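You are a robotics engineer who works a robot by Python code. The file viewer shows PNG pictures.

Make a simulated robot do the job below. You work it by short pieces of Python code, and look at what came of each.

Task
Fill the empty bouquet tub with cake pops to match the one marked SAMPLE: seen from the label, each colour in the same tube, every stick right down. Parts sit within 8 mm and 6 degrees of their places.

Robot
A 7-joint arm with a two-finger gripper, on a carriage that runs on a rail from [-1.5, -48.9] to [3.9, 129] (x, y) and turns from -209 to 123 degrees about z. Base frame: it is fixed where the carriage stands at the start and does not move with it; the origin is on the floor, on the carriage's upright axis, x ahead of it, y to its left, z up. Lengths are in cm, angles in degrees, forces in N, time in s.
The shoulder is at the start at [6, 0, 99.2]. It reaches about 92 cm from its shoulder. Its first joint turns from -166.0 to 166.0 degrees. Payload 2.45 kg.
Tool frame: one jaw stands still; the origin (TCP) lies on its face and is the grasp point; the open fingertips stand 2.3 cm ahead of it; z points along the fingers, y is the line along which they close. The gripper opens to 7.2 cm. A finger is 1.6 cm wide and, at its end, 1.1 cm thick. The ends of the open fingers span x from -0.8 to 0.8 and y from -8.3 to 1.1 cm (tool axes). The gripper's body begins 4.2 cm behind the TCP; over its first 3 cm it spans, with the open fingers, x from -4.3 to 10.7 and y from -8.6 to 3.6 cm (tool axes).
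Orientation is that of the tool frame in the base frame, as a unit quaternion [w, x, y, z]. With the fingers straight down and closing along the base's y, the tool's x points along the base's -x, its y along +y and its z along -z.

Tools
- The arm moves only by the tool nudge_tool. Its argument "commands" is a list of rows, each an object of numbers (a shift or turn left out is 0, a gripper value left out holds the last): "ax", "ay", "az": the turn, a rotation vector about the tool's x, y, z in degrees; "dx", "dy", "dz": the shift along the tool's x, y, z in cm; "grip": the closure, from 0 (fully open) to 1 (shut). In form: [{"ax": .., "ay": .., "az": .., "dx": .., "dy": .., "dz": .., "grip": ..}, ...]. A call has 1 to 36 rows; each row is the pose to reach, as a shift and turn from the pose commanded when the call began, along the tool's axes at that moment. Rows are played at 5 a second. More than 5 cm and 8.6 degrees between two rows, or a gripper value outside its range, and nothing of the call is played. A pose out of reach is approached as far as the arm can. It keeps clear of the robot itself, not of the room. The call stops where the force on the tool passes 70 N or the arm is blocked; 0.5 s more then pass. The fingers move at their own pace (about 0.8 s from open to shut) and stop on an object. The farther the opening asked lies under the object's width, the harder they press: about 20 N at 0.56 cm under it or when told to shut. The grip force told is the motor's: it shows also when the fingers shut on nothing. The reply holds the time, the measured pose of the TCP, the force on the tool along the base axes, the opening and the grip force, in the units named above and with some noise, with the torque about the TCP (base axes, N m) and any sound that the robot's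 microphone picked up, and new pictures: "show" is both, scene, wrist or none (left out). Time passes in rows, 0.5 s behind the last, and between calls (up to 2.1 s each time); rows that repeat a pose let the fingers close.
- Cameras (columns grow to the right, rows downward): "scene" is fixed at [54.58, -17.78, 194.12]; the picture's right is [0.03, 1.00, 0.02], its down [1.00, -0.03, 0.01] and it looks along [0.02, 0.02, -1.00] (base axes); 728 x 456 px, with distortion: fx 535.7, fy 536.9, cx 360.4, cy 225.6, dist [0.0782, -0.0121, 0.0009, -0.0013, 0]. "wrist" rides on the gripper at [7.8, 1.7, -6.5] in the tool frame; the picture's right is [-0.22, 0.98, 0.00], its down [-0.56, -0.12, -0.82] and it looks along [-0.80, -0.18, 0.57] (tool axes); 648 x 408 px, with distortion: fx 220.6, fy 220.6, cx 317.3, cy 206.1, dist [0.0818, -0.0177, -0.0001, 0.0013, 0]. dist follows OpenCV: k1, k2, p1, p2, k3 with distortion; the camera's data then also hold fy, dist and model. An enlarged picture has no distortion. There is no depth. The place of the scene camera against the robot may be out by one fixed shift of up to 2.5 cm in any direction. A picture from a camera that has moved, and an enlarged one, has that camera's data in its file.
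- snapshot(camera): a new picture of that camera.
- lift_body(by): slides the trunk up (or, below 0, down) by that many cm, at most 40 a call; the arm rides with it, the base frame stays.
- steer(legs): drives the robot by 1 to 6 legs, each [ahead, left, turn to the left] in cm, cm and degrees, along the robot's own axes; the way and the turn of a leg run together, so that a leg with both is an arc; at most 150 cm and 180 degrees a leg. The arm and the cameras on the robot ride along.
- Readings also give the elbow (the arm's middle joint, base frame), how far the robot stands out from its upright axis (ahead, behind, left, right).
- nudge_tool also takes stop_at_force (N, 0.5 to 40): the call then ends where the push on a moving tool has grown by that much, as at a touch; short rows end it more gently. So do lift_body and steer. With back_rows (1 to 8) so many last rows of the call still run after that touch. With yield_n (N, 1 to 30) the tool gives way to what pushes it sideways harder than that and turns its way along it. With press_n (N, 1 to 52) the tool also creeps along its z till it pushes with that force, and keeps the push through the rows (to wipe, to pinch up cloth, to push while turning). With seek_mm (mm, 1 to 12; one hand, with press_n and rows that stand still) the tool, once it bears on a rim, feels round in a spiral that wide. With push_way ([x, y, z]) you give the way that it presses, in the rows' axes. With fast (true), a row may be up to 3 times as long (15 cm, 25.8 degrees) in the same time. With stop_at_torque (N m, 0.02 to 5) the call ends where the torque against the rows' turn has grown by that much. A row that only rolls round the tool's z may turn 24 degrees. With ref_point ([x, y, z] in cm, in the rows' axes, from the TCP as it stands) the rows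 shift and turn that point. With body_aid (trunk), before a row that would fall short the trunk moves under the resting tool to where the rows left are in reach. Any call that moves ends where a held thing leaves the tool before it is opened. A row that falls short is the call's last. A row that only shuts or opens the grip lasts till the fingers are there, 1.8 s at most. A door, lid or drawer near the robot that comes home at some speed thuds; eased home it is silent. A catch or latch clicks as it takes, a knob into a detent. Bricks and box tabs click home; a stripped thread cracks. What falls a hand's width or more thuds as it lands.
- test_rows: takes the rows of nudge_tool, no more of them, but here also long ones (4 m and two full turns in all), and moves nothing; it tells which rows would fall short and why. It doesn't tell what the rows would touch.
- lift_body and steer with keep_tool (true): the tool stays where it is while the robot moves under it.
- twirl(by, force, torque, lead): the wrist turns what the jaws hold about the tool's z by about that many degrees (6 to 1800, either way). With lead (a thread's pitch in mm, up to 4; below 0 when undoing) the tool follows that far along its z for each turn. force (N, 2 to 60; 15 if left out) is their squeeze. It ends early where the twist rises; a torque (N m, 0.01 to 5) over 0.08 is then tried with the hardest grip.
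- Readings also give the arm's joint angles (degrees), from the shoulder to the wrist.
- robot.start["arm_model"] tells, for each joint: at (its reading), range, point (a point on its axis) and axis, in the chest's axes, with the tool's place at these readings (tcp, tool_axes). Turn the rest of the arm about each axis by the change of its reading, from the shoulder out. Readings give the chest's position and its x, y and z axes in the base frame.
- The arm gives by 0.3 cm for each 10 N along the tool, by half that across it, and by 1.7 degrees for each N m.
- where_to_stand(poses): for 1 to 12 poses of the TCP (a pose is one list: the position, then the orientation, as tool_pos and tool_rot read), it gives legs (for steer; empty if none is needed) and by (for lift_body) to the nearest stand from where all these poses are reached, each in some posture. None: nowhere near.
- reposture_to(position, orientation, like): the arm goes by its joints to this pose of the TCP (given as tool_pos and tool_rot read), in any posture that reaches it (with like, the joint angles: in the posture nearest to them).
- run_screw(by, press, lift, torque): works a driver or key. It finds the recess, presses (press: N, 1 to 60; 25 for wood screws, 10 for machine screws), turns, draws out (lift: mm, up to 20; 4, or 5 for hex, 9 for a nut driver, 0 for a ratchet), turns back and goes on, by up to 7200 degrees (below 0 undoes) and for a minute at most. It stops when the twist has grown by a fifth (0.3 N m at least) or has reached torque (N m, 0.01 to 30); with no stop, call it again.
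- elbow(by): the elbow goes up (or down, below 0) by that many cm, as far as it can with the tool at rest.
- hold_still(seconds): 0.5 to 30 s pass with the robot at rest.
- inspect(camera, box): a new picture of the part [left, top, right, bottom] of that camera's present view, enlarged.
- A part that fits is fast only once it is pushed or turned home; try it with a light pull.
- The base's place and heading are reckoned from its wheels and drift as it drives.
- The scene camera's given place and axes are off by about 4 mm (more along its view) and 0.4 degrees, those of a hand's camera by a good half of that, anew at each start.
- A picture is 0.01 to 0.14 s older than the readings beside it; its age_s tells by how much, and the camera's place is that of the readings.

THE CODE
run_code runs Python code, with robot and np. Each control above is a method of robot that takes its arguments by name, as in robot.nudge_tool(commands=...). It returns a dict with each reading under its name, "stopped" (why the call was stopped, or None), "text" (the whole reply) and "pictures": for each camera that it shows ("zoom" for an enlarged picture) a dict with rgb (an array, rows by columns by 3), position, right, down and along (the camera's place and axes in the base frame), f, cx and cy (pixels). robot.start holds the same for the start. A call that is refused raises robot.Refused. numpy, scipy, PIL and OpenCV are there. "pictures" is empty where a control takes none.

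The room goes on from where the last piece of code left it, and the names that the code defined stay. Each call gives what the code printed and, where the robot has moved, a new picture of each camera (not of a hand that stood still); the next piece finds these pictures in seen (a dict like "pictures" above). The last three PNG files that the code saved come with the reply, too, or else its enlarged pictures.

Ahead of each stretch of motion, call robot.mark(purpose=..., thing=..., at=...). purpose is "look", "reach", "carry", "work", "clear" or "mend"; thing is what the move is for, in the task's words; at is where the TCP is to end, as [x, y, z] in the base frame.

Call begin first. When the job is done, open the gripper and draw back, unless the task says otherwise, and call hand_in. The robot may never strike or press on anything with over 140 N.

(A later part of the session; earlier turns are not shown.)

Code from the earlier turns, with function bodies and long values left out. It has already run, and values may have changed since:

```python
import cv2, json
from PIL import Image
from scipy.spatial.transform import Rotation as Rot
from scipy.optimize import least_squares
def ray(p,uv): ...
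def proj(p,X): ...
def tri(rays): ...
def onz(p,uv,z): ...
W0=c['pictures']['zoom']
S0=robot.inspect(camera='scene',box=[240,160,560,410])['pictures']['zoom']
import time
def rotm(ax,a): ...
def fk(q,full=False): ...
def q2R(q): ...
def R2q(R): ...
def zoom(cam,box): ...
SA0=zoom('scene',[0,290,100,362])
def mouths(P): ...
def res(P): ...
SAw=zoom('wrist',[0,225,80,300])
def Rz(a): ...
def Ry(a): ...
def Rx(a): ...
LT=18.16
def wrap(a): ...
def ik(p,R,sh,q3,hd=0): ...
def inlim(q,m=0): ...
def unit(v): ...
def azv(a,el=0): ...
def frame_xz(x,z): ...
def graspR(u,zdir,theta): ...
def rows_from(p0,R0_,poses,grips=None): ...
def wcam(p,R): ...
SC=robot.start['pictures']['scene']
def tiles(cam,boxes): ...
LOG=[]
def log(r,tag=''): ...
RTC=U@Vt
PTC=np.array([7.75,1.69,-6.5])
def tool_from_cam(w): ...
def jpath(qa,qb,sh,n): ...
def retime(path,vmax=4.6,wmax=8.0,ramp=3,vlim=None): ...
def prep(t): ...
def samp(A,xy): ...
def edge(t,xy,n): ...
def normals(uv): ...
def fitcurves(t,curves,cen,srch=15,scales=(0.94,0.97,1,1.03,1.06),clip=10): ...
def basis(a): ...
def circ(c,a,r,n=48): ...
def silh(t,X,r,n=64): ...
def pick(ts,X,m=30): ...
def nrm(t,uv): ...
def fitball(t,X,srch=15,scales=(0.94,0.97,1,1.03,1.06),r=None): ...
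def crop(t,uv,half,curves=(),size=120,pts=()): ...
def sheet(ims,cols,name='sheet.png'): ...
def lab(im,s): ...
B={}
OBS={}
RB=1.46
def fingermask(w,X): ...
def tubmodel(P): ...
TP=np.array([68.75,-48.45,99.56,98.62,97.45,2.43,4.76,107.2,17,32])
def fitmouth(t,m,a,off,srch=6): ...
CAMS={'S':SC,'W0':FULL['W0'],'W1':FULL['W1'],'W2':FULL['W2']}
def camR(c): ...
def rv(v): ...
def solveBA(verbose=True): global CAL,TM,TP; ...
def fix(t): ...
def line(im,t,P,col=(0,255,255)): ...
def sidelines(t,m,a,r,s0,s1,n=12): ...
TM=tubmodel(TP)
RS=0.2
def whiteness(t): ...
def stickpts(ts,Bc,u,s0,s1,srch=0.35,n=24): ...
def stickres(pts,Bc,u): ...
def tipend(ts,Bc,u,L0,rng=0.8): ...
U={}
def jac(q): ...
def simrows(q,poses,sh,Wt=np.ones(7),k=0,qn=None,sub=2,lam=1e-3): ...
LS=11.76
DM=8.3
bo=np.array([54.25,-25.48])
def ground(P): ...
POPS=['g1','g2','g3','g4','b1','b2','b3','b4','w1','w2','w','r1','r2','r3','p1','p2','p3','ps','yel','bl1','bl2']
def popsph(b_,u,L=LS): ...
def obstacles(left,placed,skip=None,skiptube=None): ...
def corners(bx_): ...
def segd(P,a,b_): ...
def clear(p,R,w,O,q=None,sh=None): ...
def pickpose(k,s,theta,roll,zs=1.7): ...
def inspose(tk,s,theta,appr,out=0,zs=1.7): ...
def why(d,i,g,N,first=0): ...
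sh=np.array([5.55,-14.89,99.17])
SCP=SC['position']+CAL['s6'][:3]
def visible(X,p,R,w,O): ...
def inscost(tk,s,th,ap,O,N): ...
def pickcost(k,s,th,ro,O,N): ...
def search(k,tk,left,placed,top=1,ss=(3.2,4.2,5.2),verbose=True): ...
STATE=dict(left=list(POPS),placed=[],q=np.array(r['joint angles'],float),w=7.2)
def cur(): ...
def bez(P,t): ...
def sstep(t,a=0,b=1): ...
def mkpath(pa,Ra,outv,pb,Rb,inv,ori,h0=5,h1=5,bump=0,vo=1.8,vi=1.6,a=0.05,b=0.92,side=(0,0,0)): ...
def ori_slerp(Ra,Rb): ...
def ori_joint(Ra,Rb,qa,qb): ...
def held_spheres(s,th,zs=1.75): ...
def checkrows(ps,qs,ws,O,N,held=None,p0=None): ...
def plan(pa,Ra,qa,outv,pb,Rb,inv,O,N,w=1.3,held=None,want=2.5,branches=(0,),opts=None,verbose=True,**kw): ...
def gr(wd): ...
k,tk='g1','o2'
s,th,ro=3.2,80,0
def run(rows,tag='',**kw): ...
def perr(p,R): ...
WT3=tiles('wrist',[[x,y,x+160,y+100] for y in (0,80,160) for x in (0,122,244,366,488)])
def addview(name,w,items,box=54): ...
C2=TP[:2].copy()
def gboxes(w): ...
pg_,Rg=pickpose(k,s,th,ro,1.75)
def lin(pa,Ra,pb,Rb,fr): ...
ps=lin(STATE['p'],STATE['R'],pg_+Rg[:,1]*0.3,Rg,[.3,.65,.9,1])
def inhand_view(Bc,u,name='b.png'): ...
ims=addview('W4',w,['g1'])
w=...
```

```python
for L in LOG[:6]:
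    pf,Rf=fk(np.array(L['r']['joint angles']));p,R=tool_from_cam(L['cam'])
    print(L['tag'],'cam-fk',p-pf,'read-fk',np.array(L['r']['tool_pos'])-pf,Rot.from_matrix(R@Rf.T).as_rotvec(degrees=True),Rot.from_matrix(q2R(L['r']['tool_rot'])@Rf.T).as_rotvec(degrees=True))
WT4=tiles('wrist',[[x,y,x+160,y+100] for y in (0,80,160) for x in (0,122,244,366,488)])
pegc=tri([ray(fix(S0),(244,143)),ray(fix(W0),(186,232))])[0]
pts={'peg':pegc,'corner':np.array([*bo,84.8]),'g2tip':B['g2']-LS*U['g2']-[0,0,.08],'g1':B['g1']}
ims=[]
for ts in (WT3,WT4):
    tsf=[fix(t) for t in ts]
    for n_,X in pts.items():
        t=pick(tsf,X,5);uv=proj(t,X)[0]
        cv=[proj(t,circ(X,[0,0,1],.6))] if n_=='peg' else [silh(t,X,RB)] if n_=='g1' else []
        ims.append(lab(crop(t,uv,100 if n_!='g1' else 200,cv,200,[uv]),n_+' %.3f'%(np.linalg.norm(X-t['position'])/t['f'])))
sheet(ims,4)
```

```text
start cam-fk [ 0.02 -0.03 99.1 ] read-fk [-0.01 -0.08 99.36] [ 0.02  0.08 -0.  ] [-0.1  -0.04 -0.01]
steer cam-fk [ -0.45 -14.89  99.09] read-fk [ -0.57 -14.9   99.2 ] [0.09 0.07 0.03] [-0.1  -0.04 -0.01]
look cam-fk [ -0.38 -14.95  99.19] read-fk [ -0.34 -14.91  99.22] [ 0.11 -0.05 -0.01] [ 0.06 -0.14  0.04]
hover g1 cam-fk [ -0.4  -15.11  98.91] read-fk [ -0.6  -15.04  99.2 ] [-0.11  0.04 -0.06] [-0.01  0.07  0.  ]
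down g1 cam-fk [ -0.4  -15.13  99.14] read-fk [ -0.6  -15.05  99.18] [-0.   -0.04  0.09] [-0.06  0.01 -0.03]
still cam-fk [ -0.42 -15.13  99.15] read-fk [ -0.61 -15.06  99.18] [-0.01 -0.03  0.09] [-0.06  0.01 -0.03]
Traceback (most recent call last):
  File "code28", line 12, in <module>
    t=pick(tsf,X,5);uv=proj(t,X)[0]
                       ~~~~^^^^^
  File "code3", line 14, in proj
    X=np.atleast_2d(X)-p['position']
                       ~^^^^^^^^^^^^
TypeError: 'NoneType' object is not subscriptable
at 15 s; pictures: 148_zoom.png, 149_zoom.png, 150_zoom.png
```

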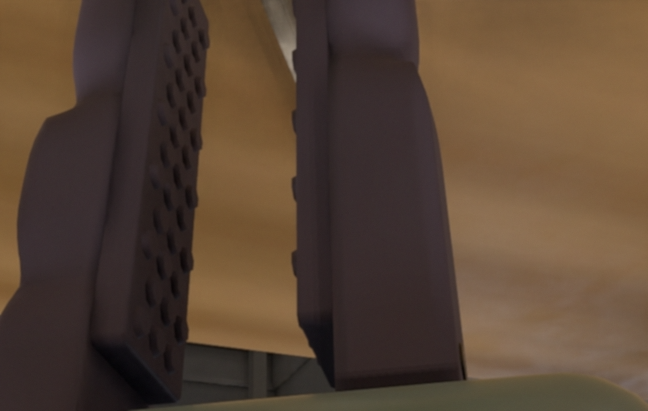

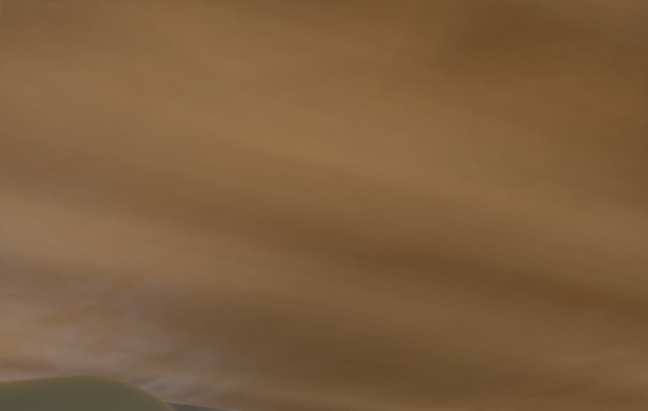

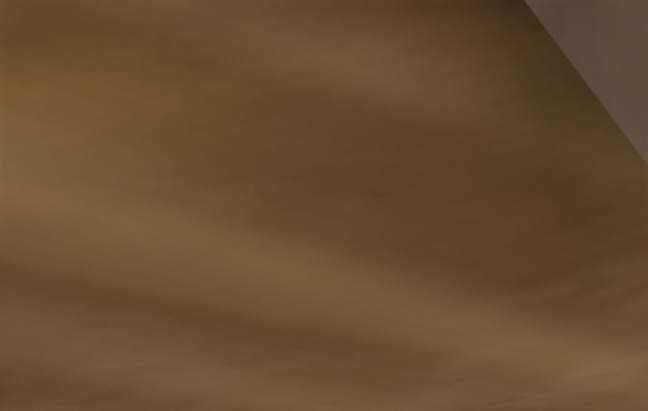

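```python
CH=np.array([-0.46,-14.98,99.15]);FUSED={}
def fuse(r,w,ch=None):
    ch=CH if ch is None else ch
    pf,Rf=fk(np.array(r['joint angles'],float));pf=pf+ch;pc,Rc=tool_from_cam(w);pr=np.array(r['tool_pos']);Rr=q2R(r['tool_rot'])
    p=0.36*pf+0.32*pc+0.32*pr;R=Rot.from_matrix(np.array([Rf,Rc,Rr])).mean(weights=[.35,.4,.25]).as_matrix()
    FUSED[tuple(np.round(w['position'],2))]=(p,R);return p,R
for L in LOG: fuse(L['r'],L['cam'],CH+[0.455,14.98,0] if L['tag']=='start' else None)
def nominal(t):
    key=tuple(np.round(t['position'],2))
    if key in FUSED: p,R=FUSED[key];return p+R@PTC,R@RTC
    return np.array(t['position']),camR(t)
def fix(t):
    o=dict(t);o.pop('G',None)
    if abs(t['position'][2]-194.12)<0.01: pos=t['position']+CAL['s6'][:3];R=camR(t)@rv(CAL['s6'][3:])
    else: pos,R=nominal(t);pos=pos+R@CAL['w6'][:3];R=R@rv(CAL['w6'][3:])
    o.update(position=pos,right=R[:,0],down=R[:,1],along=R[:,2]);return o
PV={}
def solveBA(verbose=True):
    global CAL,TP,TM,SCP,C2
    bk=list(B0.keys());wv=[v for v in CAMS if v!='S'];NM={v:nominal(CAMS[v]) for v in wv};RSC=camR(SC)
    obs=[(vn,k,o) for (vn,k),o in OBS.items() if (k in B0 or k in TM) and o[2]>0.3]
    def unpack(x): return x[:6],x[6:12],x[12],x[13:21],x[21:21+6*len(wv)].reshape(-1,6),x[21+6*len(wv):].reshape(-1,3)
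    B0a=np.array([B0[k] for k in bk])
    def f(x):
        s6,w6,dr,tp,pv,bs=unpack(x);M=tubmodel(np.r_[tp,TP[8:10]]);pts={k:bs[i] for i,k in enumerate(bk)};pts.update({k:v[0] for k,v in M.items()})
        cs={'S':(SC['position']+s6[:3],RSC@rv(s6[3:]))}
        for i,v in enumerate(wv): cs[v]=(NM[v][0]+NM[v][1]@w6[:3]+pv[i,:3]+(np.array([0.03,1,0])*dr if v=='W0' else 0),NM[v][1]@rv(w6[3:])@rv(pv[i,3:]))
        r=[]
        for vn,k,o in obs:
            c=cs[vn][1].T@(pts[k]-cs[vn][0]);r+=list((c[:2]/c[2]-o[0])*(3200 if vn=='S' else 1320)/(np.hypot(0.7,(0.01*1320/c[2]) if vn!='S' else 0)*np.hypot(1,np.linalg.norm(o[0]))))
        zt=[bs[bk.index(k)][2] for k in ('g1','g4','b2','p2','p3','b4','r3','w2')]
        return np.r_[r,s6[:3]/1.5,s6[3:]/0.4,w6[:3]/0.25,w6[3:]/0.25,dr/0.15,(pv/[.06,.06,.06,.05,.05,.05]).ravel(),((bs-B0a)/20).ravel(),(zt-np.mean(zt))/0.03]
    x0=np.r_[CAL['s6'],CAL['w6'],0,TP[:8],np.zeros(6*len(wv)),B0a.ravel()]
    s=least_squares(f,x0,loss='soft_l1',f_scale=2);s6,w6,dr,tp,pv,bs=unpack(s.x);sd=np.sqrt(np.diag(np.linalg.inv(s.jac.T@s.jac)))
    CAL=dict(s6=s6,w6=w6);TP[:8]=tp;TM=tubmodel(TP);SCP=SC['position']+s6[:3];C2=TP[:2].copy()
    for i,k in enumerate(bk): B[k]=B[k]+bs[i]-B0[k];B0[k]=bs[i].copy()
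    e=np.linalg.norm(s.fun[:2*len(obs)].reshape(-1,2),axis=1)
    if verbose: print('scene',s6,sd[:6],'\nwrist',w6,sd[6:12],'\ndrift',dr,'\ntub',tp,sd[13:21],'\nviews',pv,'\nmed err',np.median(e),[(obs[i][:2],round(float(e[i]),1)) for i in np.argsort(-e)[:5]],'table ball z',np.mean([B0[k][2] for k in ('g1','g4','b2','p2','p3','b4','r3','w2')]))
B0={k_:v.copy() for k_,v in B.items()}
solveBA()
def run(rows,tag='',**kw):
    r=robot.nudge_tool(commands=rows,**kw);w=log(r,tag);p,R=fuse(r,w)
    STATE.update(q=np.array(r['joint angles'],float),p=p,R=R,w=r['gripper_width'],r=r,wp=w)
    extra=[l for l in r['text'].split('\n') if not l.startswith(('clock','tool_','wrist_force','ft_','gripper_w','finger_f','joint angles','elbow','joints allow','trunk','robot x','stands','chest'))]
    print(f"[{tag}] t={r['clock']} p={p} F={r['wrist_force']} w={r['gripper_width']} ff={r['finger_force']} q={STATE['q'].round()} tr={r['trunk travel left (down, up)'][1]} stop={r['stopped']} {extra or ''}")
    return r
STATE['p'],STATE['R']=fuse(LOG[-1]['r'],LOG[-1]['cam']);print((B['g1']-STATE['p'])@STATE['R'])
r=run([dict(dy=-0.25,grip=1.0)]*3,'close g1')
t=inhand_view(B['g1'],U['g1'])
```

```text
scene [-0.3  -0.07  1.42 -0.03 -0.06  0.04] [0.13 0.18 0.23 0.07 0.1  0.09] 
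wrist [-0.02  0.28  0.02  0.1   0.02  0.21] [0.08 0.1  0.1  0.05 0.05 0.1 ] 
drift 0.0005717444344552505 
tub [ 68.88 -49.03  99.42  98.48  97.3    2.47   4.8  107.1 ] [0.09 0.08 0.08 0.08 0.08 0.01 0.01 0.11] 
views [[-0.01  0.   -0.01  0.03  0.01  0.02]
 [ 0.03 -0.    0.01  0.01 -0.01  0.01]
 [-0.02  0.01  0.01 -0.04 -0.   -0.02]
 [-0.03 -0.04  0.02 -0.01  0.    0.  ]
 [ 0.04  0.03 -0.03  0.01 -0.   -0.  ]] 
med err 0.3359838008274901 [(('W0', 'p3'), 2.4), (('W1', 'p2'), 1.8), (('S', 'p2'), 1.7), (('W0', 'p2'), 1.7), (('S', 'p3'), 1.5)] table ball z 85.53947288194027
[ 2.99 -0.41  1.43]
[close g1] t=15.9 p=[ 60.15 -32.5   87.01] F=[-0.3, 0.5, 0.4] w=0.39 ff=17.6 q=[-12.  57. -50.  87.  24.  70.  79.] tr=11.5 stop=None ['mean force: [-0.28, -0.41, -0.25]']
at 16 s; pictures: scene, wrist, b.png
```

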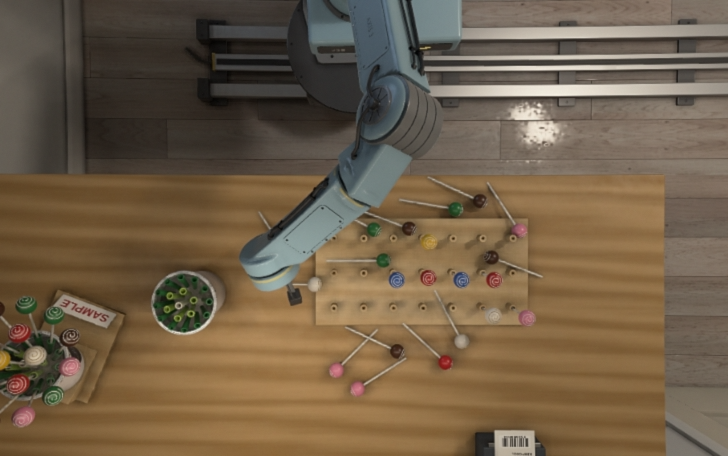

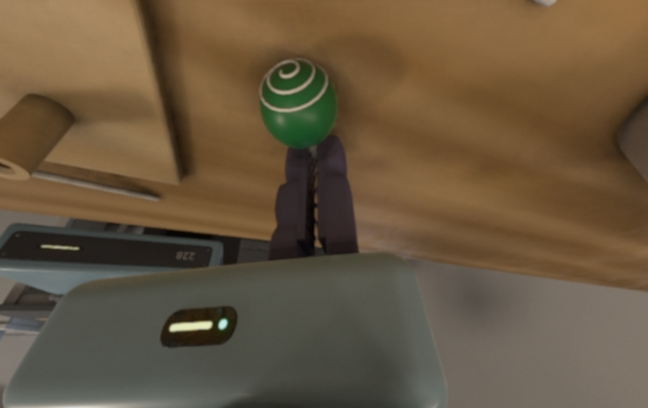

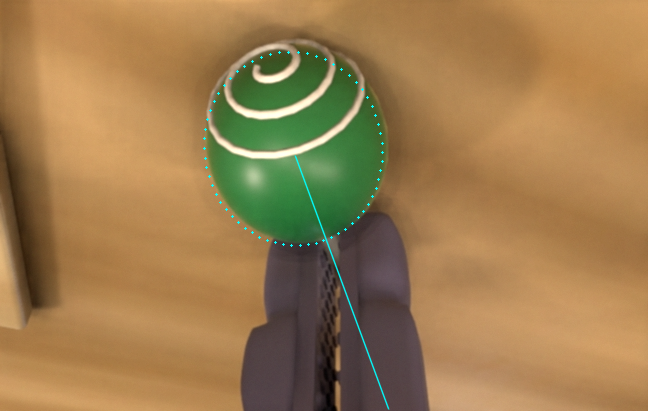

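```python
ZT=84.07;ZB=84.87
def toolcam(t):
    """wrist picture with its camera given in the tool frame"""
    o=dict(t);o.pop('G',None);R=RTC@rv(CAL['w6'][3:]);o.update(position=PTC+RTC@CAL['w6'][:3],right=R[:,0],down=R[:,1],along=R[:,2]);return o
def ball_in_hand(b0,show=True):
    w=toolcam(STATE['wp']);uv=proj(w,silh2(w,b0));c=(uv.max(0)+uv.min(0))/2;hb=(uv.max(0)-uv.min(0)).max()/2+14
    t=toolcam(zoom('wrist',[c[0]-hb*1.59,max(0,c[1]-hb),c[0]+hb*1.59,max(0,c[1]-hb)+2*hb]));b_=np.array(b0,float)
    for it,sr in enumerate((42,8,3)):
        c_,s_,q_=fitball(t,b_,sr,(0.92,0.96,1,1.04,1.08) if it==0 else (.985,1,1.015));o,d=ray(t,c_);b_=o+d*np.linalg.norm(b_-o)/s_
    by=o+d*(-RS-o[1])/d[1]
    return b_,by,q_,crop(t,c_,200,[silh(t,b_,RB)],160)
def silh2(t,X,r=1.46):
    v=X-t['position'];d=np.linalg.norm(v);return circ(X-v/d*r*r/d,v,r*np.sqrt(1-r*r/d/d),32)
b_,by,q_,im=ball_in_hand(np.array([3.0,-0.2,1.45]));print(b_,by,q_);Image.fromarray(im).save('a.png')
SEQ=[('g1','o2'),('b4','o4'),('p2','o3'),('g3','o5'),('p3','o1'),('w1','i2'),('r3','i1'),('yel','c'),('r2','i3'),('g2','o6'),('w','i0'),('b3','o0'),('w2','i4'),('b1','o7'),('r1','i5'),('b2','o11'),('ps','o8'),('p1','o10'),('g4','o9')]
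left=list(POPS);placed=[]
for k_,tk_ in SEQ:
    search(k_,tk_,left,placed);left.remove(k_);placed.append(tk_)
O2,N2=obstacles([x for x in POPS if x!='g1'],[],None,'o2')
for ap in range(-20,41,10): print(ap,inscost('o2',3.05,80,ap,O2,N2))
```

```text
[ 3.   -0.09  1.23] [ 2.69 -0.2   1.76] 0.42201311560262883
Traceback (most recent call last):
  File "code21", line 29, in search
    pc=[(pickcost(k,s,th,ro,O1,N1),ro) for ro in (range(-35,36,5) if U[k][2]<.9 else range(-50,61,10))];pc=[x for x in pc if x[0]]
         ~~~~~~~~^^^^^^^^^^^^^^^^^
  File "code21", line 22, in pickcost
    q=sol[0];d,i,g=clear(p,R,1.3,O,q,sh);gf=min(g[:4]);df=d[:4].min();db=min(d[4:].min(),g[4:].min())
                   ~~~~~^^^^^^^^^^^^^^^^
  File "code20", line 44, in clear
    g=ground(corners(bx_)@R.T+p).reshape(-1,8).min(1)
      ~~~~~~^^^^^^^^^^^^^^^^^^^^
  File "code20", line 11, in ground
    q=P[:,:2]-bo;a=q@bx;b_=q@by
                           ~^~~
ValueError: matmul: Input operand 1 has a mismatch in its core dimension 0, with gufunc signature (n?,k),(k,m?)->(n?,m?) (size 3 is different from 2)
at 16 s; pictures: a.png
```

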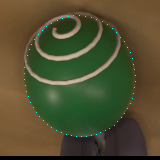

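```python
def ground(P,_bo=np.array([54.25,-25.5]),_bx=unit([76.09-54.25,-26.05+25.48])):
    q=P[:,:2]-_bo;a=q@_bx;b_=q@np.array([-_bx[1],_bx[0]])
    def bs(dx,dy,dz):
        D=np.stack([dx,dy,dz],1);return np.linalg.norm(np.maximum(D,0),axis=1)+np.minimum(D.max(1),0)
    d1=bs(np.abs(a-10.92)-10.92,np.abs(b_-21.83)-21.83,P[:,2]-ZB)
    d2=bs(44.28+0.03*(P[:,1]+68.5)-P[:,0],P[:,1]-45,P[:,2]-ZT)
    return np.minimum(d1,d2)
SEQ=[('g1','o2'),('b4','o4'),('p2','o3'),('g3','o5'),('p3','o1'),('w1','i2'),('r3','i1'),('yel','c'),('r2','i3'),('g2','o6'),('w','i0'),('b3','o0'),('w2','i4'),('b1','o7'),('r1','i5'),('b2','o11'),('ps','o8'),('p1','o10'),('g4','o9')]
left=list(POPS);placed=[]
for k_,tk_ in SEQ:
    search(k_,tk_,left,placed);left.remove(k_);placed.append(tk_)
O2,N2=obstacles([x for x in POPS if x!='g1'],[],None,'o2')
for ap in range(-20,41,10): print(ap,inscost('o2',3.05,80,ap,O2,N2))
```

```text
g1->o2 cost 0.33 s 3.2 th 80 roll 0 [cam-w1 3.4 db 3.4 gf 0.49 df 6.0 q567 [-19.  57. 118.]] appr 10 [mov-tub 3.6 vis -1.8 q [64. 40. 39. 90.]]
b4->o4 cost 1.14 s 3.2 th 95 roll -5 [slab-peg 2.5 db 2.5 gf 0.28 df 1.3 q567 [-15.  80.  91.]] appr 0 [box-tube 2.0 vis -1.3 q [57. 70. 42. 88.]]
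p2->o3 cost 3.10 s 3.2 th 100 roll 5 [fore-bl1 4.0 db 4.0 gf 0.26 df 2.5 q567 [ -31.   74. -150.]] appr 10 [box-tube 0.9 vis -0.9 q [59. 71. 49. 71.]]
g3->o5 cost 11.22 s 3.2 th 90 roll -5 [stalk-bl1 -0.8 db -0.8 gf 0.27 df 0.4 q567 [-3. 47. 70.]] appr 10 [mov-@o4 2.0 vis 2.9 q [53. 74. 64. 83.]]
p3->o1 cost 6.35 s 3.2 th 90 roll 30 [fore-bl1 3.8 db 3.8 gf -0.05 df 10.2 q567 [  -1.   56. -144.]] appr -10 [fix-@o2 2.1 vis 0.3 q [ 98. 150.  44. -27.]]
w1->i2 cost 0.02 s 3.2 th 85 roll 0 [wrist-@o1 3.7 db 3.7 gf 1.04 df 5.6 q567 [-13.  68.  55.]] appr 0 [fix-@o4 2.4 vis 0.5 q [76. 88. 40. 60.]]
r3->i1 cost 3.68 s 5.2 th 95 roll -10 [slab-peg 1.8 db 1.8 gf 0.26 df 3.4 q567 [-27.  79. 122.]] appr -10 [box-tub 0.8 vis -0.3 q [ 96. 136.  55.  -7.]]
yel->c cost 0.22 s 3.2 th 75 roll -20 [box-g4 4.5 db 4.5 gf 7.57 df 4.7 q567 [-150.   74.  -33.]] appr 20 [fix-@i2 1.9 vis 1.4 q [75. 70. 69. 47.]]
r2->i3 cost 1.45 s 3.2 th 65 roll 0 [slab-bl2 3.4 db 3.4 gf 7.49 df 3.2 q567 [-149.   43.  -33.]] appr 30 [mov-@c 1.2 vis -1.0 q [33. 41. 95. 74.]]
g2->o6 cost 2.63 s 3.2 th 85 roll -5 [cam-bl1 1.8 db 1.8 gf 0.28 df 0.3 q567 [ -3.  32. 104.]] appr 30 [mov-@i3 2.1 vis 0.7 q [41. 73. 99. 64.]]
w->i0 cost 0.57 s 3.2 th 75 roll -20 [slab-ps 2.1 db 2.1 gf 7.56 df 2.1 q567 [-131.   63.  -52.]] appr 10 [fix-@c 1.8 vis -0.5 q [96. 99. 55. 17.]]
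b3->o0 cost 5.27 s 3.2 th 75 roll 0 [slab-ps 1.2 db 1.2 gf 0.28 df -0.1 q567 [-11.  60. -63.]] appr 0 [fixb-@i0 1.9 vis 0.8 q [107. 137.  47. -23.]]
w2->i4 cost 3.62 s 3.2 th 105 roll 20 [fore-bl1 2.5 db 2.5 gf 0.08 df 2.1 q567 [ 10.  69. 131.]] appr 10 [slab-tub 1.9 vis 1.5 q [ 88. 103. 106.   6.]]
b1->o7 cost 1.10 s 3.2 th 80 roll 0 [cam-r1 2.0 db 2.0 gf 0.31 df 0.8 q567 [-11.  44. 107.]] appr 20 [fix-@o6 1.9 vis 0.0 q [71. 82. 99. 38.]]
r1->i5 cost 0.44 s 3.2 th 75 roll 20 [slab-bl1 2.3 db 2.3 gf 7.59 df 2.6 q567 [144.  69. -12.]] appr 10 [fix-@i4 1.6 vis 1.0 q [98. 97. 74. 13.]]
b2->o11 cost 0.09 s 3.2 th 80 roll 0 [cam-peg 3.2 db 3.2 gf 0.51 df 0.8 q567 [-16.  46. 133.]] appr 0 [mov-@o0 2.2 vis 0.9 q [114. 121.  85. -33.]]
ps->o8 cost 0.41 s 3.2 th 65 roll 0 [box-peg 5.3 db 5.3 gf 7.58 df 4.7 q567 [-131.   36.  -49.]] appr -30 [fix-@o7 2.1 vis -0.1 q [108. 139.  52.  30.]]
p1->o10 cost 0.33 s 4.2 th 95 roll -10 [slab-peg 5.8 db 5.1 gf 0.40 df 3.1 q567 [ -34.   31. -160.]] appr 30 [fix-@i5 2.1 vis 1.7 q [ 90.  65. 125. -32.]]
g4->o9 cost 0.50 s 3.2 th 75 roll 0 [cam-peg 2.7 db 2.7 gf 0.44 df 4.0 q567 [-24.  49. 118.]] appr 20 [mov-@o10 1.6 vis 0.7 q [ 97.  80. 108.  -9.]]
-20 (np.float64(0.8840136999275245), np.float64(3.799818703912898), 'mov-tub 3.8', np.float64(-1.4885088837901748), array([  20.24,   40.85,    0.  ,   78.14, -105.96,    8.8 , -100.81]))
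-10 (np.float64(0.884425991798256), np.float64(3.7904758211834784), 'mov-tub 3.8', np.float64(-1.8557922916391525), array([ 23.22,  41.08,   0.  ,  75.36,  40.11,   7.28, 110.85]))
0 (np.float64(0.5391026435665424), np.float64(3.786706512696215), 'mov-tub 3.8', np.float64(-1.8854933080444058), array([26.02, 42.61,  0.  , 70.48, 44.81, 23.04, 95.61]))
10 (np.float64(0.32999999999999996), np.float64(3.7933497052028056), 'mov-tub 3.8', np.float64(-1.744157920942396), array([28.49, 45.55,  0.  , 63.27, 40.03, 39.57, 89.9 ]))
20 (np.float64(0.36), np.float64(3.8091690854728677), 'mov-tub 3.8', np.float64(-1.530215565514943), array([30.52, 50.19,  0.  , 53.07, 33.79, 57.07, 85.62]))
30 (np.float64(0.39), np.float64(3.813417426930478), 'fix-tub 3.8', np.float64(-1.062719375660035), array([32.07, 57.59,  0.  , 37.36, 26.24, 76.89, 82.29]))
40 None
at 16 s; pictures: none, as the robot has not moved
```

```python
left=list(POPS);placed=[]
for k_,tk_ in [('g1','o5'),('b4','o4'),('p2','o3'),('g3','o2')]:
    search(k_,tk_,left,placed,top=2);left.remove(k_);placed.append(tk_)
def inspose2(tk,bh,uh,appr,out):
    """tool pose that puts the held pop (ball bh, axis uh in tool frame) on the tube's axis, 'out' cm above home"""
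    m,a=TM[tk];n=rotm(unit(np.cross([0,0,1],a)) if a[2]<0.9999 else (1,0,0),np.arccos(min(1,a[2])))@azv(appr)
    Ft=frame_xz(np.array([0,0,1.]),uh);Fw=frame_xz(n,a);R=Fw@Ft.T
    return m+(DM+out)*a-R@bh,R
def held(bh,uh): return np.array(popsph(bh,uh))
k,tk='g1','o5'
uh=U[k]@STATE['R'];uh[1]=0;uh=unit(uh);bh=np.array([2.93,-0.13,1.38]);print(uh,np.degrees(np.arccos(-uh[2])))
HOV=LS-DM+0.9
O,N=obstacles([x for x in STATE['left'] if x!=k],STATE['placed'])
for ap in (-10,0,10):
    ph,Rh=inspose2(tk,bh,uh,ap,HOV)
    P1=plan(STATE['p'],STATE['R'],STATE['q'],[0,0,3],ph,Rh,TM[tk][1]*2,O,N,w=0.4,held=held(bh,uh),want=2.5,verbose=2)
```

```text
g1->o5 cost 0.00 s 3.2 th 80 roll 0 [cam-w1 3.4 db 3.4 gf 0.49 df 6.0 q567 [-19.  57. 118.]] appr 0 [cam-sample 3.6 vis 1.2 q [ 51.  57.  56. 103.]]
g1->o5 cost 0.02 s 3.2 th 85 roll 0 [cam-w1 4.2 db 4.2 gf 0.53 df 6.1 q567 [-12.  51. 115.]] appr 0 [box-tub 3.2 vis 1.2 q [56. 68. 52. 94.]]
b4->o4 cost 2.99 s 3.2 th 95 roll -5 [slab-peg 2.5 db 2.5 gf 0.28 df 1.3 q567 [-15.  80.  91.]] appr -20 [fixb-@o5 1.0 vis -1.8 q [66. 79. 12. 94.]]
b4->o4 cost 3.28 s 3.2 th 85 roll -10 [slab-peg 2.0 db 2.0 gf 0.22 df 1.2 q567 [-28.  81.  98.]] appr -20 [fixb-@o5 1.0 vis -1.0 q [ 57.  23.  25. 144.]]
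p2->o3 cost 2.43 s 3.2 th 95 roll 10 [flange-peg 5.2 db 5.0 gf 0.21 df 2.4 q567 [ -22.   73. -155.]] appr 0 [fixb-@o4 1.5 vis -1.7 q [63. 70. 33. 79.]]
p2->o3 cost 2.87 s 3.2 th 90 roll 15 [flange-peg 4.8 db 4.8 gf 0.17 df 2.4 q567 [ -14.   74. -160.]] appr -10 [fix-@o4 1.8 vis -1.9 q [ 65.  56.  19. 100.]]
g3->o2 cost 11.67 s 3.2 th 90 roll -5 [stalk-bl1 -0.8 db -0.8 gf 0.27 df 0.4 q567 [-3. 47. 70.]] appr 20 [fix-@o3 1.8 vis -0.9 q [60. 53. 54. 69.]]
[ 0.99  0.   -0.17] 80.15409293525725
   joint0 h10,10,4 rows 17 free 4.0 fix-sample min 0.40 pop-ground lim 35 dq 9 q [ 23.  56. -41.  57.  81.  63. 102.]
   slerp h10,10,4 rows 17 free 4.0 fix-sample min 0.40 pop-ground lim 36 dq 9 q [ 23.  56. -41.  57.  81.  63. 102.]
   joint0 h10,10,4 rows 17 free 3.9 fix-sample min 0.40 pop-ground lim 24 dq 10 q [ 29.  58. -34.  52.  78.  72.  96.]
   slerp h10,10,4 rows 17 free 3.9 fix-sample min 0.39 pop-ground lim 25 dq 10 q [ 29.  58. -34.  52.  79.  72.  96.]
   slerp h10,10,4 rows 17 free 3.7 slab-sample min 0.39 pop-ground lim 8 dq 23 q [ 35.  63. -28.  42.  75.  82.  92.]
   joint0 h7,7,0 rows 16 free 0.9 pop-tub min 0.40 pop-ground lim 19 dq 14 q [ 34.  63. -30.  42.  76.  82.  92.]
at 16 s; pictures: none, as the robot has not moved
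```

```python
def go(ps,tag,grips=None,K=None,**kw):
    p0,R0_=STATE['p'],STATE['R'];rows=rows_from(p0,R0_,ps,grips)
    if len(rows)>6:
        tx=robot.test_rows(commands=rows)['text']
        if 'every row is in reach' not in tx: print('TEST:',tx);raise RuntimeError('not in reach')
    r=run(rows,tag,**kw);pt,Rt=ps[-1];e=STATE['p']-pt;er=Rot.from_matrix(STATE['R']@Rt.T).as_rotvec()
    print('     err',e,np.degrees(er))
    if r['stopped'] is None and np.linalg.norm(e)<0.6 and np.linalg.norm(r['wrist_force'])<2.5:
        K=K or (0.6 if np.linalg.norm(pt-p0)>8 else 0.35)
        STATE['p']=pt+K*e;STATE['R']=Rot.from_rotvec(K*er).as_matrix()@Rt
        FUSED[tuple(np.round(STATE['wp']['position'],2))]=(STATE['p'],STATE['R'])
    return r
STATE['p']=STATE['p']*0.4+0.6*(fuse(LOG[-2]['r'],LOG[-2]['cam'])[0]-0.25*STATE['R'][:,1])
ap=0;ph,Rh=inspose2(tk,bh,uh,ap,HOV)
P1=plan(STATE['p'],STATE['R'],STATE['q'],[0,0,3],ph,Rh,TM[tk][1]*2,O,N,w=0.4,held=held(bh,uh),want=2.5,verbose=1)
robot.mark(purpose='carry',thing='green cake pop',at=inspose2(tk,bh,uh,ap,0)[0].round(1).tolist())
r=go(P1['ps'],'carry g1')
def sceneview(X,half=30):
    u,v=proj(fix(SC),X)[0];return fix(zoom('scene',[u-half*1.6,v-half,u+half*1.6,v+half]))
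def overlay(t,Bc,u,tk,gain=1.4):
    im=np.clip(t['rgb']*gain,0,255).astype(np.uint8);m,a=TM[tk]
    for p in np.vstack([silh(t,Bc,RB),proj(t,circ(m,a,.4,16)),proj(t,Bc-np.outer(np.arange(2,LS,.5),u)),proj(t,Bc-LS*u)]): cv2.circle(im,tuple(int(round(x)) for x in p),1,(0,255,255),-1)
    return im
Bc=STATE['p']+STATE['R']@bh;u=STATE['R']@uh
t=sceneview(Bc-6*u,50);Image.fromarray(overlay(t,Bc,u,tk)).save('a.png')
Image.fromarray(zoom('scene',[40,170,260,340])['rgb']).save('b.png')
```

```text
joint0 h10,10,4 rows 17 free 3.9 fix-sample min 0.47 pop-ground lim 24 dq 10 q [ 29.  58. -34.  52.  78.  72.  96.]
[carry g1] t=19.8 p=[ 72.06 -57.71 106.46] F=[-0.4, 0.8, -0.6] w=0.39 ff=17.6 q=[ 29.  58. -34.  52.  79.  72.  95.] tr=11.5 stop=None 
     err [-0.24 -0.15  0.06] [-0.37  0.18 -0.23]
at 20 s; pictures: scene, wrist, a.png, b.png
```

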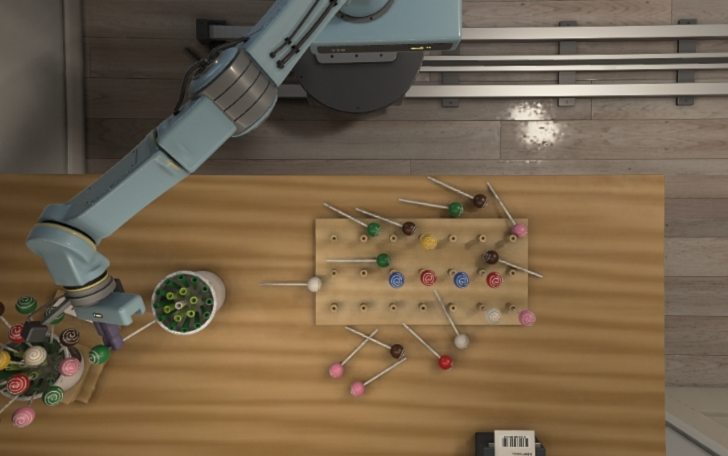

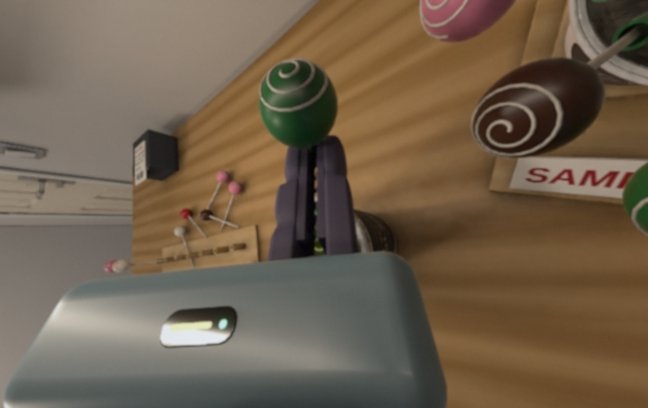

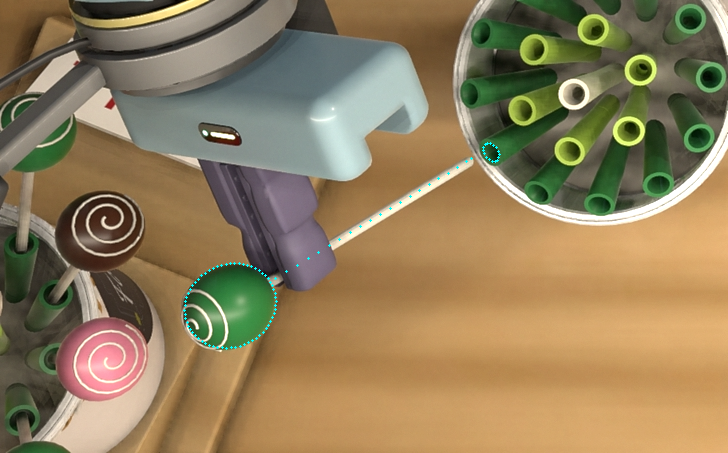

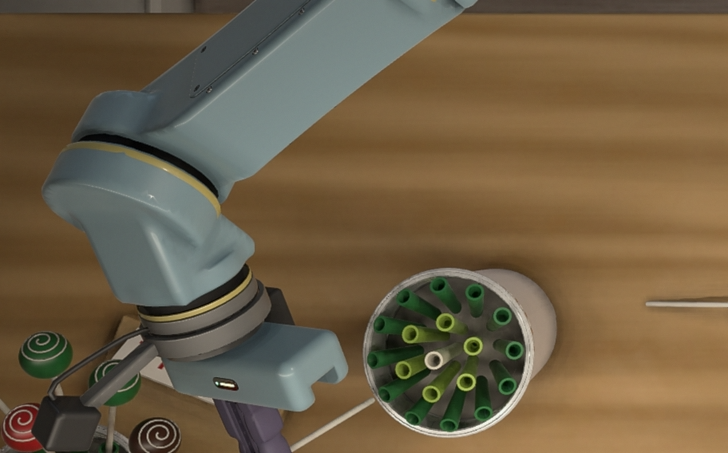

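```python
def seen_by_scene(X,O=None,margin=0.15):
    d=unit(SCP-X);P=X+np.outer(np.arange(0.3,45,0.3),d);bx_=gboxes(STATE['w']);L=(P-STATE['p'])@STATE['R'];c=(bx_[:,0::2]+bx_[:,1::2])/2;h=(bx_[:,1::2]-bx_[:,0::2])/2
    D=np.abs(L[None]-c[:,None])-h[:,None]
    if (D.max(2)<margin).any(): return False
    if O is not None:
        Ob=O[O[:,3]>1];t=np.clip((Ob[:,:3]-X)@d,0,50)
        if (np.linalg.norm(Ob[:,:3]-X-np.outer(t,d),axis=1)-Ob[:,3]).min()<margin: return False
    return True
def measure(tk,bh,uh,useball=None,save=True,srch=0.35):
    B_=STATE['p']+STATE['R']@bh;u0=STATE['R']@uh;m,a=TM[tk];Bc,u=B_.copy(),u0.copy()
    t=sceneview(B_-6*u0,38);O,_=obstacles([],STATE['placed']);O=np.vstack([O,[*B_,RB]])
    ob=None
    if useball or (useball is None and seen_by_scene(B_+unit(SCP-B_)*1.7,O[:-1],0.5)):
        tb=t if pick([t],B_,75) else sceneview(B_,38)
        c_,s_,q_=fitball(tb,B_,14,(.97,1,1.03))
        if q_>0.35 and abs(s_-1)<.05: ob=ray(tb,c_)
    e,f_=basis(u0)
    for it in range(2):
        pts=[p for p in stickpts([t],Bc,u,1.8,LS-0.25,srch if it==0 else 0.12,40) if seen_by_scene(p[2],O) and p[4]>1.0]
        def f(x):
            Bx=B_+x[:3];ux=unit(u0+x[3]*e+x[4]*f_);r=list(stickres(pts,Bx,ux)/0.04)
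            if ob: r+=list(np.cross(Bx-ob[0],ob[1])/0.03)
            return np.r_[r,x[:3]/0.12,x[3:]/np.radians(0.5)]
        s=least_squares(f,np.zeros(5),loss='soft_l1');Bc=B_+s.x[:3];u=unit(u0+s.x[3]*e+s.x[4]*f_)
    tip=Bc-LS*u;h=(tip-m)@a;lat=tip-m-h*a;al=np.arccos(u@unit(SCP-tip))
    Lt=tipend([t],Bc,u,LS+0.2/np.tan(al)*0.5,0.6) if seen_by_scene(tip,O) else np.nan
    print(f'  measure {tk}: ball {"yes" if ob else "no"} pts {len(pts)} ({min([p[0] for p in pts],default=0):.1f}-{max([p[0] for p in pts],default=0):.1f}) dB {s.x[:3]} (tool {s.x[:3]@STATE["R"]}) du {np.degrees(u-u0)@STATE["R"]} tip h {h:.2f} lat {lat} ang {np.degrees(np.arccos(u@a)):.2f} Lapp {Lt:.2f} view {np.degrees(al):.0f}')
    if save: Image.fromarray(overlay(t,Bc,u,tk)).save('a.png')
    return (Bc-STATE['p'])@STATE['R'],u@STATE['R'],t
b_,by_,q_,im=ball_in_hand(bh);print(b_,by_,q_)
bh2,uh2,t=measure(tk,bh,uh);print(bh2,uh2)
```

```text
[ 3.04 -0.09  1.22] [ 2.74 -0.2   1.74] 0.5605502769161155
  measure o5: ball yes pts 27 (2.0-11.5) dB [ 0.05 -0.02  0.02] (tool [0.05 0.01 0.04]) du [-0.02  0.08 -0.13] tip h 0.97 lat [-0.09 -0.1  -0.02] ang 0.14 Lapp 12.31 view 52
[ 2.98 -0.12  1.42] [ 0.98  0.   -0.17]
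at 20 s; pictures: a.png
```

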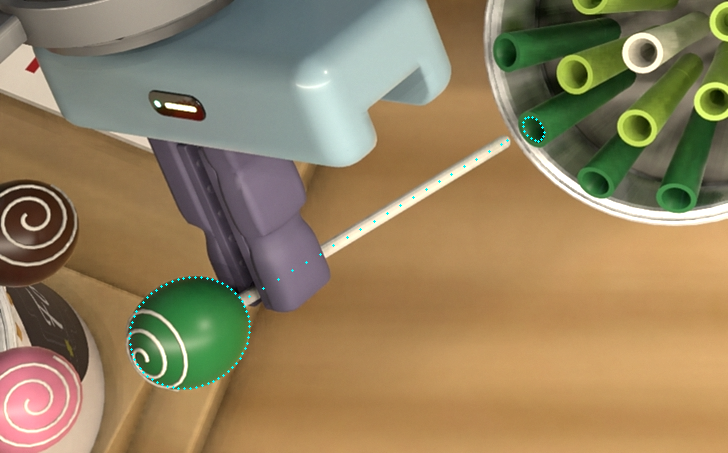

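```python
bh,uh=bh2,uh2
def depth(tk,bh):
    m,a=TM[tk];Bc=STATE['p']+STATE['R']@bh;h=(Bc-m)@a;return h,Bc-m-h*a
def insert(tk,bh,uh,ap,outs,F=3.0,off=np.zeros(3)):
    ps=[inspose2(tk,bh,uh,ap,o) for o in outs];ps=[(p+off,R) for p,R in ps]
    r=go(ps,'insert '+tk,stop_at_force=F);h,lat=depth(tk,bh);Fv=np.array(r['wrist_force']);a=TM[tk][1]
    print(f'     ball {h:.2f} over mouth, lat {lat}, axial force {Fv@a:.1f}, side {Fv-a*(Fv@a)} torque {r["ft_torque"]}');return r
robot.mark(purpose='work',thing='green cake pop',at=inspose2(tk,bh,uh,ap,0)[0].round(1).tolist())
r=insert(tk,bh,uh,ap,[4.15,3.85,3.5,3.15,2.75,2.25,1.75,1.25,.85,.58,.4,.27,.15,.05,-.05,-.15,-.25,-.35,-.45])
def tubcheck(keys=None,save=None):
    t=fix(zoom('scene',[132,264,246,338]));O,_=obstacles([],STATE['placed']);ds=[]
    for k_ in (keys or TM):
        m,a=TM[k_]
        if k_ in STATE['placed'] or k_==STATE.get('tk') or not seen_by_scene(m,O,0.7): continue
        c_,s_,q_=fitmouth(t,m,a,np.zeros(2),5)
        if q_>0.4: ds.append((k_,(onz(t,c_,m[2])-m)[:2]))
    if not ds: print('  tub: no mouth visible');return None,t
    D=np.array([d for _,d in ds]);md=np.median(D,0);ang=np.median([np.degrees(np.cross(np.r_[TM[k_][0][:2]-C2,0],np.r_[d-md,0])[2]/np.sum((TM[k_][0][:2]-C2)**2)) for k_,d in ds if k_!='c'] or [0])
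    print('  tub shift',md,'turn %.2f'%ang,'n',len(ds),'spread',np.median(np.abs(D-md),0));return ds,t
STATE['tk']=tk
ds,t=tubcheck()
Bc=STATE['p']+STATE['R']@bh;t=sceneview(Bc-5*TM[tk][1],38);Image.fromarray(overlay(t,Bc,STATE['R']@uh,tk)).save('a.png')
print(ball_in_hand(bh)[:3])
```

```text
[insert o5] t=23.6 p=[ 71.17 -55.73 102.69] F=[0.2, -1.4, 0.6] w=0.39 ff=17.4 q=[ 27.  56. -32.  63.  82.  70.  86.] tr=11.5 stop=stopped in row 17: the force on the tool changed by as much as was asked; the commanded pose now lies on the row's line, as far along as the tool got ["stopped in row 17: the force on the tool changed by as much as was asked; the commanded pose now lies on the row's line, as far along as the tool got"]
     err [ 0.22 -0.23  0.47] [ 0.06 -0.1   0.14]
     ball 8.41 over mouth, lat [ 0.07  0.01 -0.01], axial force 1.2, side [-0.11 -0.91 -0.41] torque [-0.02, -0.01, 0.02]
  tub shift [-0.  0.] turn -0.01 n 13 spread [0. 0.]
(array([ 3.04, -0.1 ,  1.23]), array([ 2.76, -0.2 ,  1.7 ]), 0.5929293139367573)
at 24 s; pictures: scene, wrist, a.png
```

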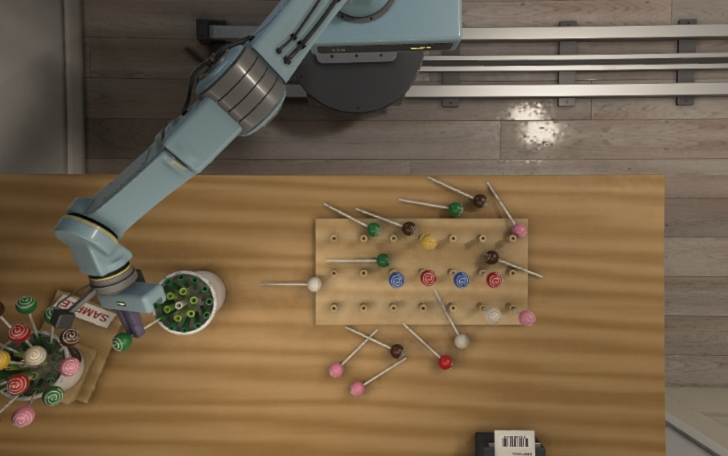

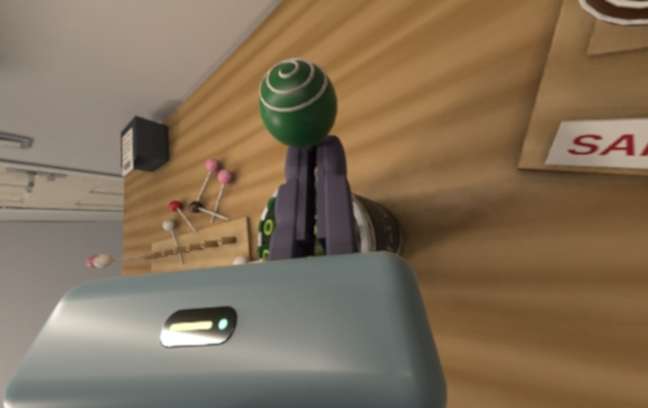

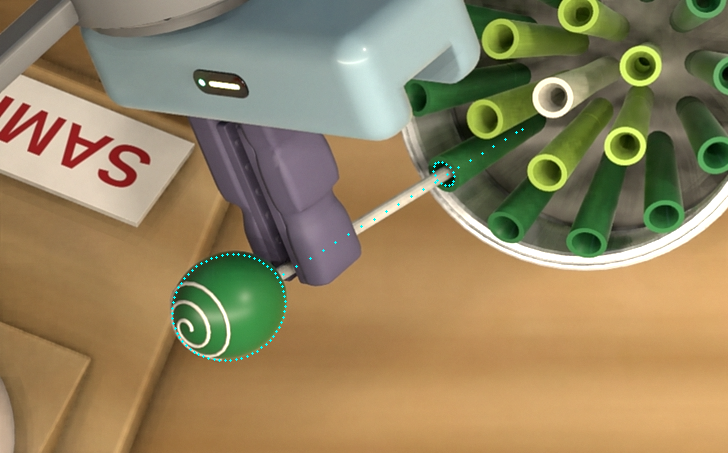

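```python
for nm,a_,b_ in (('Sg_b',(367,318),(268,66)),('Sb_a',(415,388),(321,88))):
    X,e=tri([ray(fix(SA0),a_),ray(fix(SAw),b_)]);print(nm,X,e,np.linalg.norm(B[nm]-X))
t=fix(zoom('scene',[20,215,200,365]));im=np.clip(t['rgb']*1.4,0,255).astype(np.uint8);p,R=STATE['p'],STATE['R']
for b_ in gboxes(0.39)[[1,3,4,6,7]]:
    c=corners([b_])@R.T+p
    for i in range(8):
        for j in (1,2,4):
            if i^j>i: line(im,t,[c[i],c[i^j]])
for z in (-8,-11): line(im,t,circ(p+R[:,2]*z,R[:,2],4.4),(255,0,255))
line(im,t,silh2(t,p-LT*R[:,2],6.5),(255,255,0))
Image.fromarray(im).save('a.png')
```

```text
Sg_b [ 74.41 -71.42  98.12] [np.float64(0.08132670950763973), np.float64(0.08132670950763181)] 8.355668948405972
Sb_a [ 76.24 -69.87  98.7 ] [np.float64(0.0021154199582306163), np.float64(0.0021154199582378067)] 8.181745056443347
at 24 s; pictures: a.png
```

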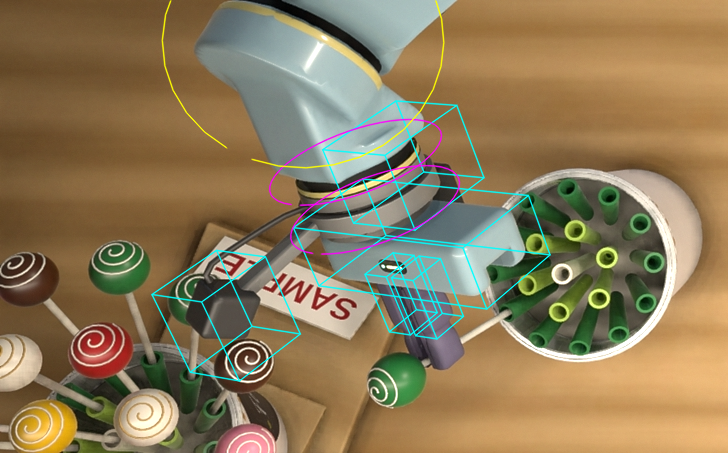

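```python
def gboxes(w):
    return np.array([[-.8,.8,0,1.1,-.3,2.3],[-1.05,1.05,0,1.55,-4.2,-.3],[-.8,.8,-w-1.1,-w,-.3,2.3],[-1.05,1.05,-w-1.55,-w,-4.2,-.3],
     [-2.35,2.35,-8.6,3.6,-7.6,-4.2],[-3.5,3.5,-3.5,3.5,-13.5,-7],[-4.6,0,-2.3,2.3,-10.5,-5.6],[7,10.7,0.3,3.6,-9.2,-4.8],[3,8.8,0,2.6,-10.3,-6.4]])
STATE['left'].remove('g1');STATE['placed'].append('o5')
def pickcost(k,s,th,ro,O,N,zs=1.75,w=1.2):
    p,R=pickpose(k,s,th,ro,zs);sol=ik(p,R,sh,np.clip(STATE['q'][2],-35,35) if U[k][2]>.9 else -35)
    if not sol or sol[0][3]<27: return None
    q=sol[0];d,i,g=clear(p+R[:,1]*.15,R,w,O,q,sh);gf=min(g[:4]);df=d[:4].min();db=min(d[4:].min(),g[4:].min())
    st=U[k][2]>.9
    return max(0,2.0-db)**2+24*max(0,0.4-gf)**2+3*max(0,0.9-df)**2+abs(ro)*(0.002 if st else 0.006)+abs(th-(68 if st else 80))*0.004+0.05*(s-3.0)+(0 if inlim(q,10) else .3),db,why(d,i,g,N,4),gf,df,q
def inscost(tk,s,th,ap,O,N):
    cl=9;wy=''
    for out in (0,2.2,4.4):
        p,R=inspose(tk,s,th,ap,out,1.7);sol=ik(p,R,sh,np.clip(STATE['q'][2],-35,35))
        if not sol or sol[0][3]<30 or not inlim(sol[0],10): return None
        q=sol[0];d,i,g=clear(p,R,1.2 if out==0 else .4,O,q,sh);m=min(d[:4].min()+.4,d[4:].min(),g.min()-1)
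        if m<cl: cl=m;wy=why(d,i,g,N) if d.min()<g.min()-1 else 'ground %.1f'%g.min()
    m_,a=TM[tk];vis=visible(m_+1.2*a,p,R,.4,np.vstack([O,[*(m_+(.9+LS)*a),RB]]))
    return max(0,2.0-cl)**2+0.3*(vis<0.2)+max(0,35-q[5])*0.02+abs(ap)*0.003,cl,wy,vis,q
res=search('b4','o4',STATE['left'],STATE['placed'],top=5,ss=(2.8,3.2,3.8))
for kk in ('b2','b1'): search(kk,'o4',STATE['left'],STATE['placed'],top=1,ss=(3.2,))
```

```text
b4->o4 cost 0.85 s 2.8 th 85 roll -10 [slab-peg 2.1 db 2.1 gf 0.30 df 1.6 q567 [ 6. 85. 87.]] appr -30 [fixb-@o5 1.5 vis -1.0 q [ 57.  41.  27. 144.]]
b4->o4 cost 0.93 s 2.8 th 95 roll -5 [slab-peg 2.4 db 2.4 gf 0.34 df 1.7 q567 [18. 86. 80.]] appr -20 [fixb-@o5 1.1 vis -1.4 q [65. 93. 29. 92.]]
b4->o4 cost 1.09 s 3.2 th 85 roll -10 [slab-peg 2.0 db 2.0 gf 0.27 df 1.2 q567 [ 7. 84. 87.]] appr -30 [fixb-@o5 1.5 vis -1.0 q [ 58.  42.  27. 143.]]
b4->o4 cost 1.20 s 3.2 th 95 roll -5 [slab-peg 2.5 db 2.5 gf 0.30 df 1.3 q567 [18. 86. 79.]] appr -20 [box-tube 1.4 vis -1.6 q [66. 94. 30. 90.]]
b4->o4 cost 1.44 s 2.8 th 90 roll -10 [slab-peg 1.9 db 1.9 gf 0.24 df 1.7 q567 [14. 78. 84.]] appr -20 [fixb-@o5 1.1 vis -1.2 q [ 61.  75.  32. 108.]]
b2->o4 cost 0.57 s 3.2 th 80 roll 0 [cam-peg 3.3 db 3.3 gf 0.51 df 0.7 q567 [ 17.  52. 102.]] appr -30 [fixb-@o5 1.5 vis -1.0 q [ 52.  31.  36. 150.]]
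b1->o4 cost 8.23 s 3.2 th 70 roll -30 [flange-yel 1.0 db 1.0 gf -0.13 df 0.8 q567 [-25.  15. 154.]] appr -20 [fixb-@o5 1.1 vis 0.4 q [ 33.  28.  64. 140.]]
at 24 s; pictures: none, as the robot has not moved
```

```python
WOP=1.3;GAP=0.35
def plan_reach(k,s,th,ro,zs=1.75,hov=2.0,wop=WOP,gap=GAP,back=3.0,inv=2.5,**kw):
    pg_,Rg=pickpose(k,s,th,ro,zs);O,N=obstacles(STATE['left'],STATE['placed'],k)
    O=np.vstack([O,[*B[k],RB]]);N=N+[k]
    p0,R0_=STATE['p'],STATE['R'];p1=p0+R0_@np.array([0,0.3,-0.3]);ph=pg_+Rg@np.array([0,gap,-hov])
    P=plan(p1,R0_,STATE['q'],-R0_[:,2]*back,ph,Rg,-Rg[:,2]*inv,O,N,w=wop,**kw)
    P['ps']=[(p0,R0_),(p1,R0_)]+P['ps'];P['grips']=[gr(wop)]*len(P['ps'])
    JOB.update(k=k,s=s,th=th,ro=ro,zs=zs,gap=gap,pg=pg_,Rg=Rg);return P
JOB={}
NAME={'g':'green','b':'brown','w':'white','r':'red','p':'pink','y':'yellow'}
def do_reach(P):
    k=JOB['k'];robot.mark(purpose='reach',thing=NAME[k[0]]+' cake pop',at=JOB['pg'].round(1).tolist())
    ps,g=P['ps'],P['grips']
    if len(ps)>36: go(ps[:len(ps)//2],'reach a',g[:len(ps)//2]);g=g[len(ps)//2:];ps=ps[len(ps)//2:]
    return go(ps,'reach '+k,g)
def sight(k,apply=True):
    """where the pop's head is seen from the hand, against where it is expected"""
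    b0=(B[k]-STATE['p'])@STATE['R'];b_,_,q_,im=ball_in_hand(b0);o=toolcam(STATE['wp'])['position'];d=unit(b_-o)
    e=(o+d*((b0-o)@d))-b0;print(f'  sight {k}: expected {b0} off {e} size-range {(b_-b0)@d:.2f} q {q_:.2f}')
    if apply and q_>0.25 and np.linalg.norm(e)<0.45:
        STATE['p']=STATE['p']-STATE['R']@e*0.85;FUSED[tuple(np.round(STATE['wp']['position'],2))]=(STATE['p'],STATE['R'])
    return e,im
def pickview(k):
    t=fix(zoom('wrist',[170,0,450,200]));im=np.clip(t['rgb']*1.3,0,255).astype(np.uint8)
    for p in np.vstack([silh(t,B[k],RB),proj(t,B[k]-np.outer(np.arange(1.6,LS,.3),U[k]))]): cv2.circle(im,tuple(int(round(x)) for x in p),1,(0,255,255),-1)
    Image.fromarray(im).save('a.png')
P1=plan_reach('b4',3.0,95,-5,verbose=2);print([(round(float(c[0]),1),c[1]) for c in P1['cs']])
```

```text
joint0 h7,7,0 rows 18 free 2.6 fix-tube min 0.27 fix-@o5 lim 28 dq 8 q [ -7.  73. -36.  30.  17.  89.  79.]
   slerp h7,7,0 rows 18 free 2.8 fix-tube min 0.26 fix-@o5 lim 28 dq 10 q [ -8.  73. -37.  30.  18.  89.  78.]
[(0.3, 'fix-@o5'), (1.0, 'fix-@o5'), (3.1, 'fix-@o5'), (4.1, 'fix-@o5'), (3.1, 'fix-tube'), (2.6, 'fix-tube'), (3.7, 'fix-tube'), (4.2, 'fix-tub'), (6.2, 'slab-tub'), (7.3, 'box-tub'), (9.8, 'box-tub'), (8.8, 'mov-peg'), (6.6, 'slab-bl1'), (4.1, 'slab-bl1'), (3.5, 'slab-bl1'), (2.5, 'fix-b4'), (1.6, 'fix-b4'), (1.4, 'fix-b4')]
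at 24 s; pictures: none, as the robot has not moved
```

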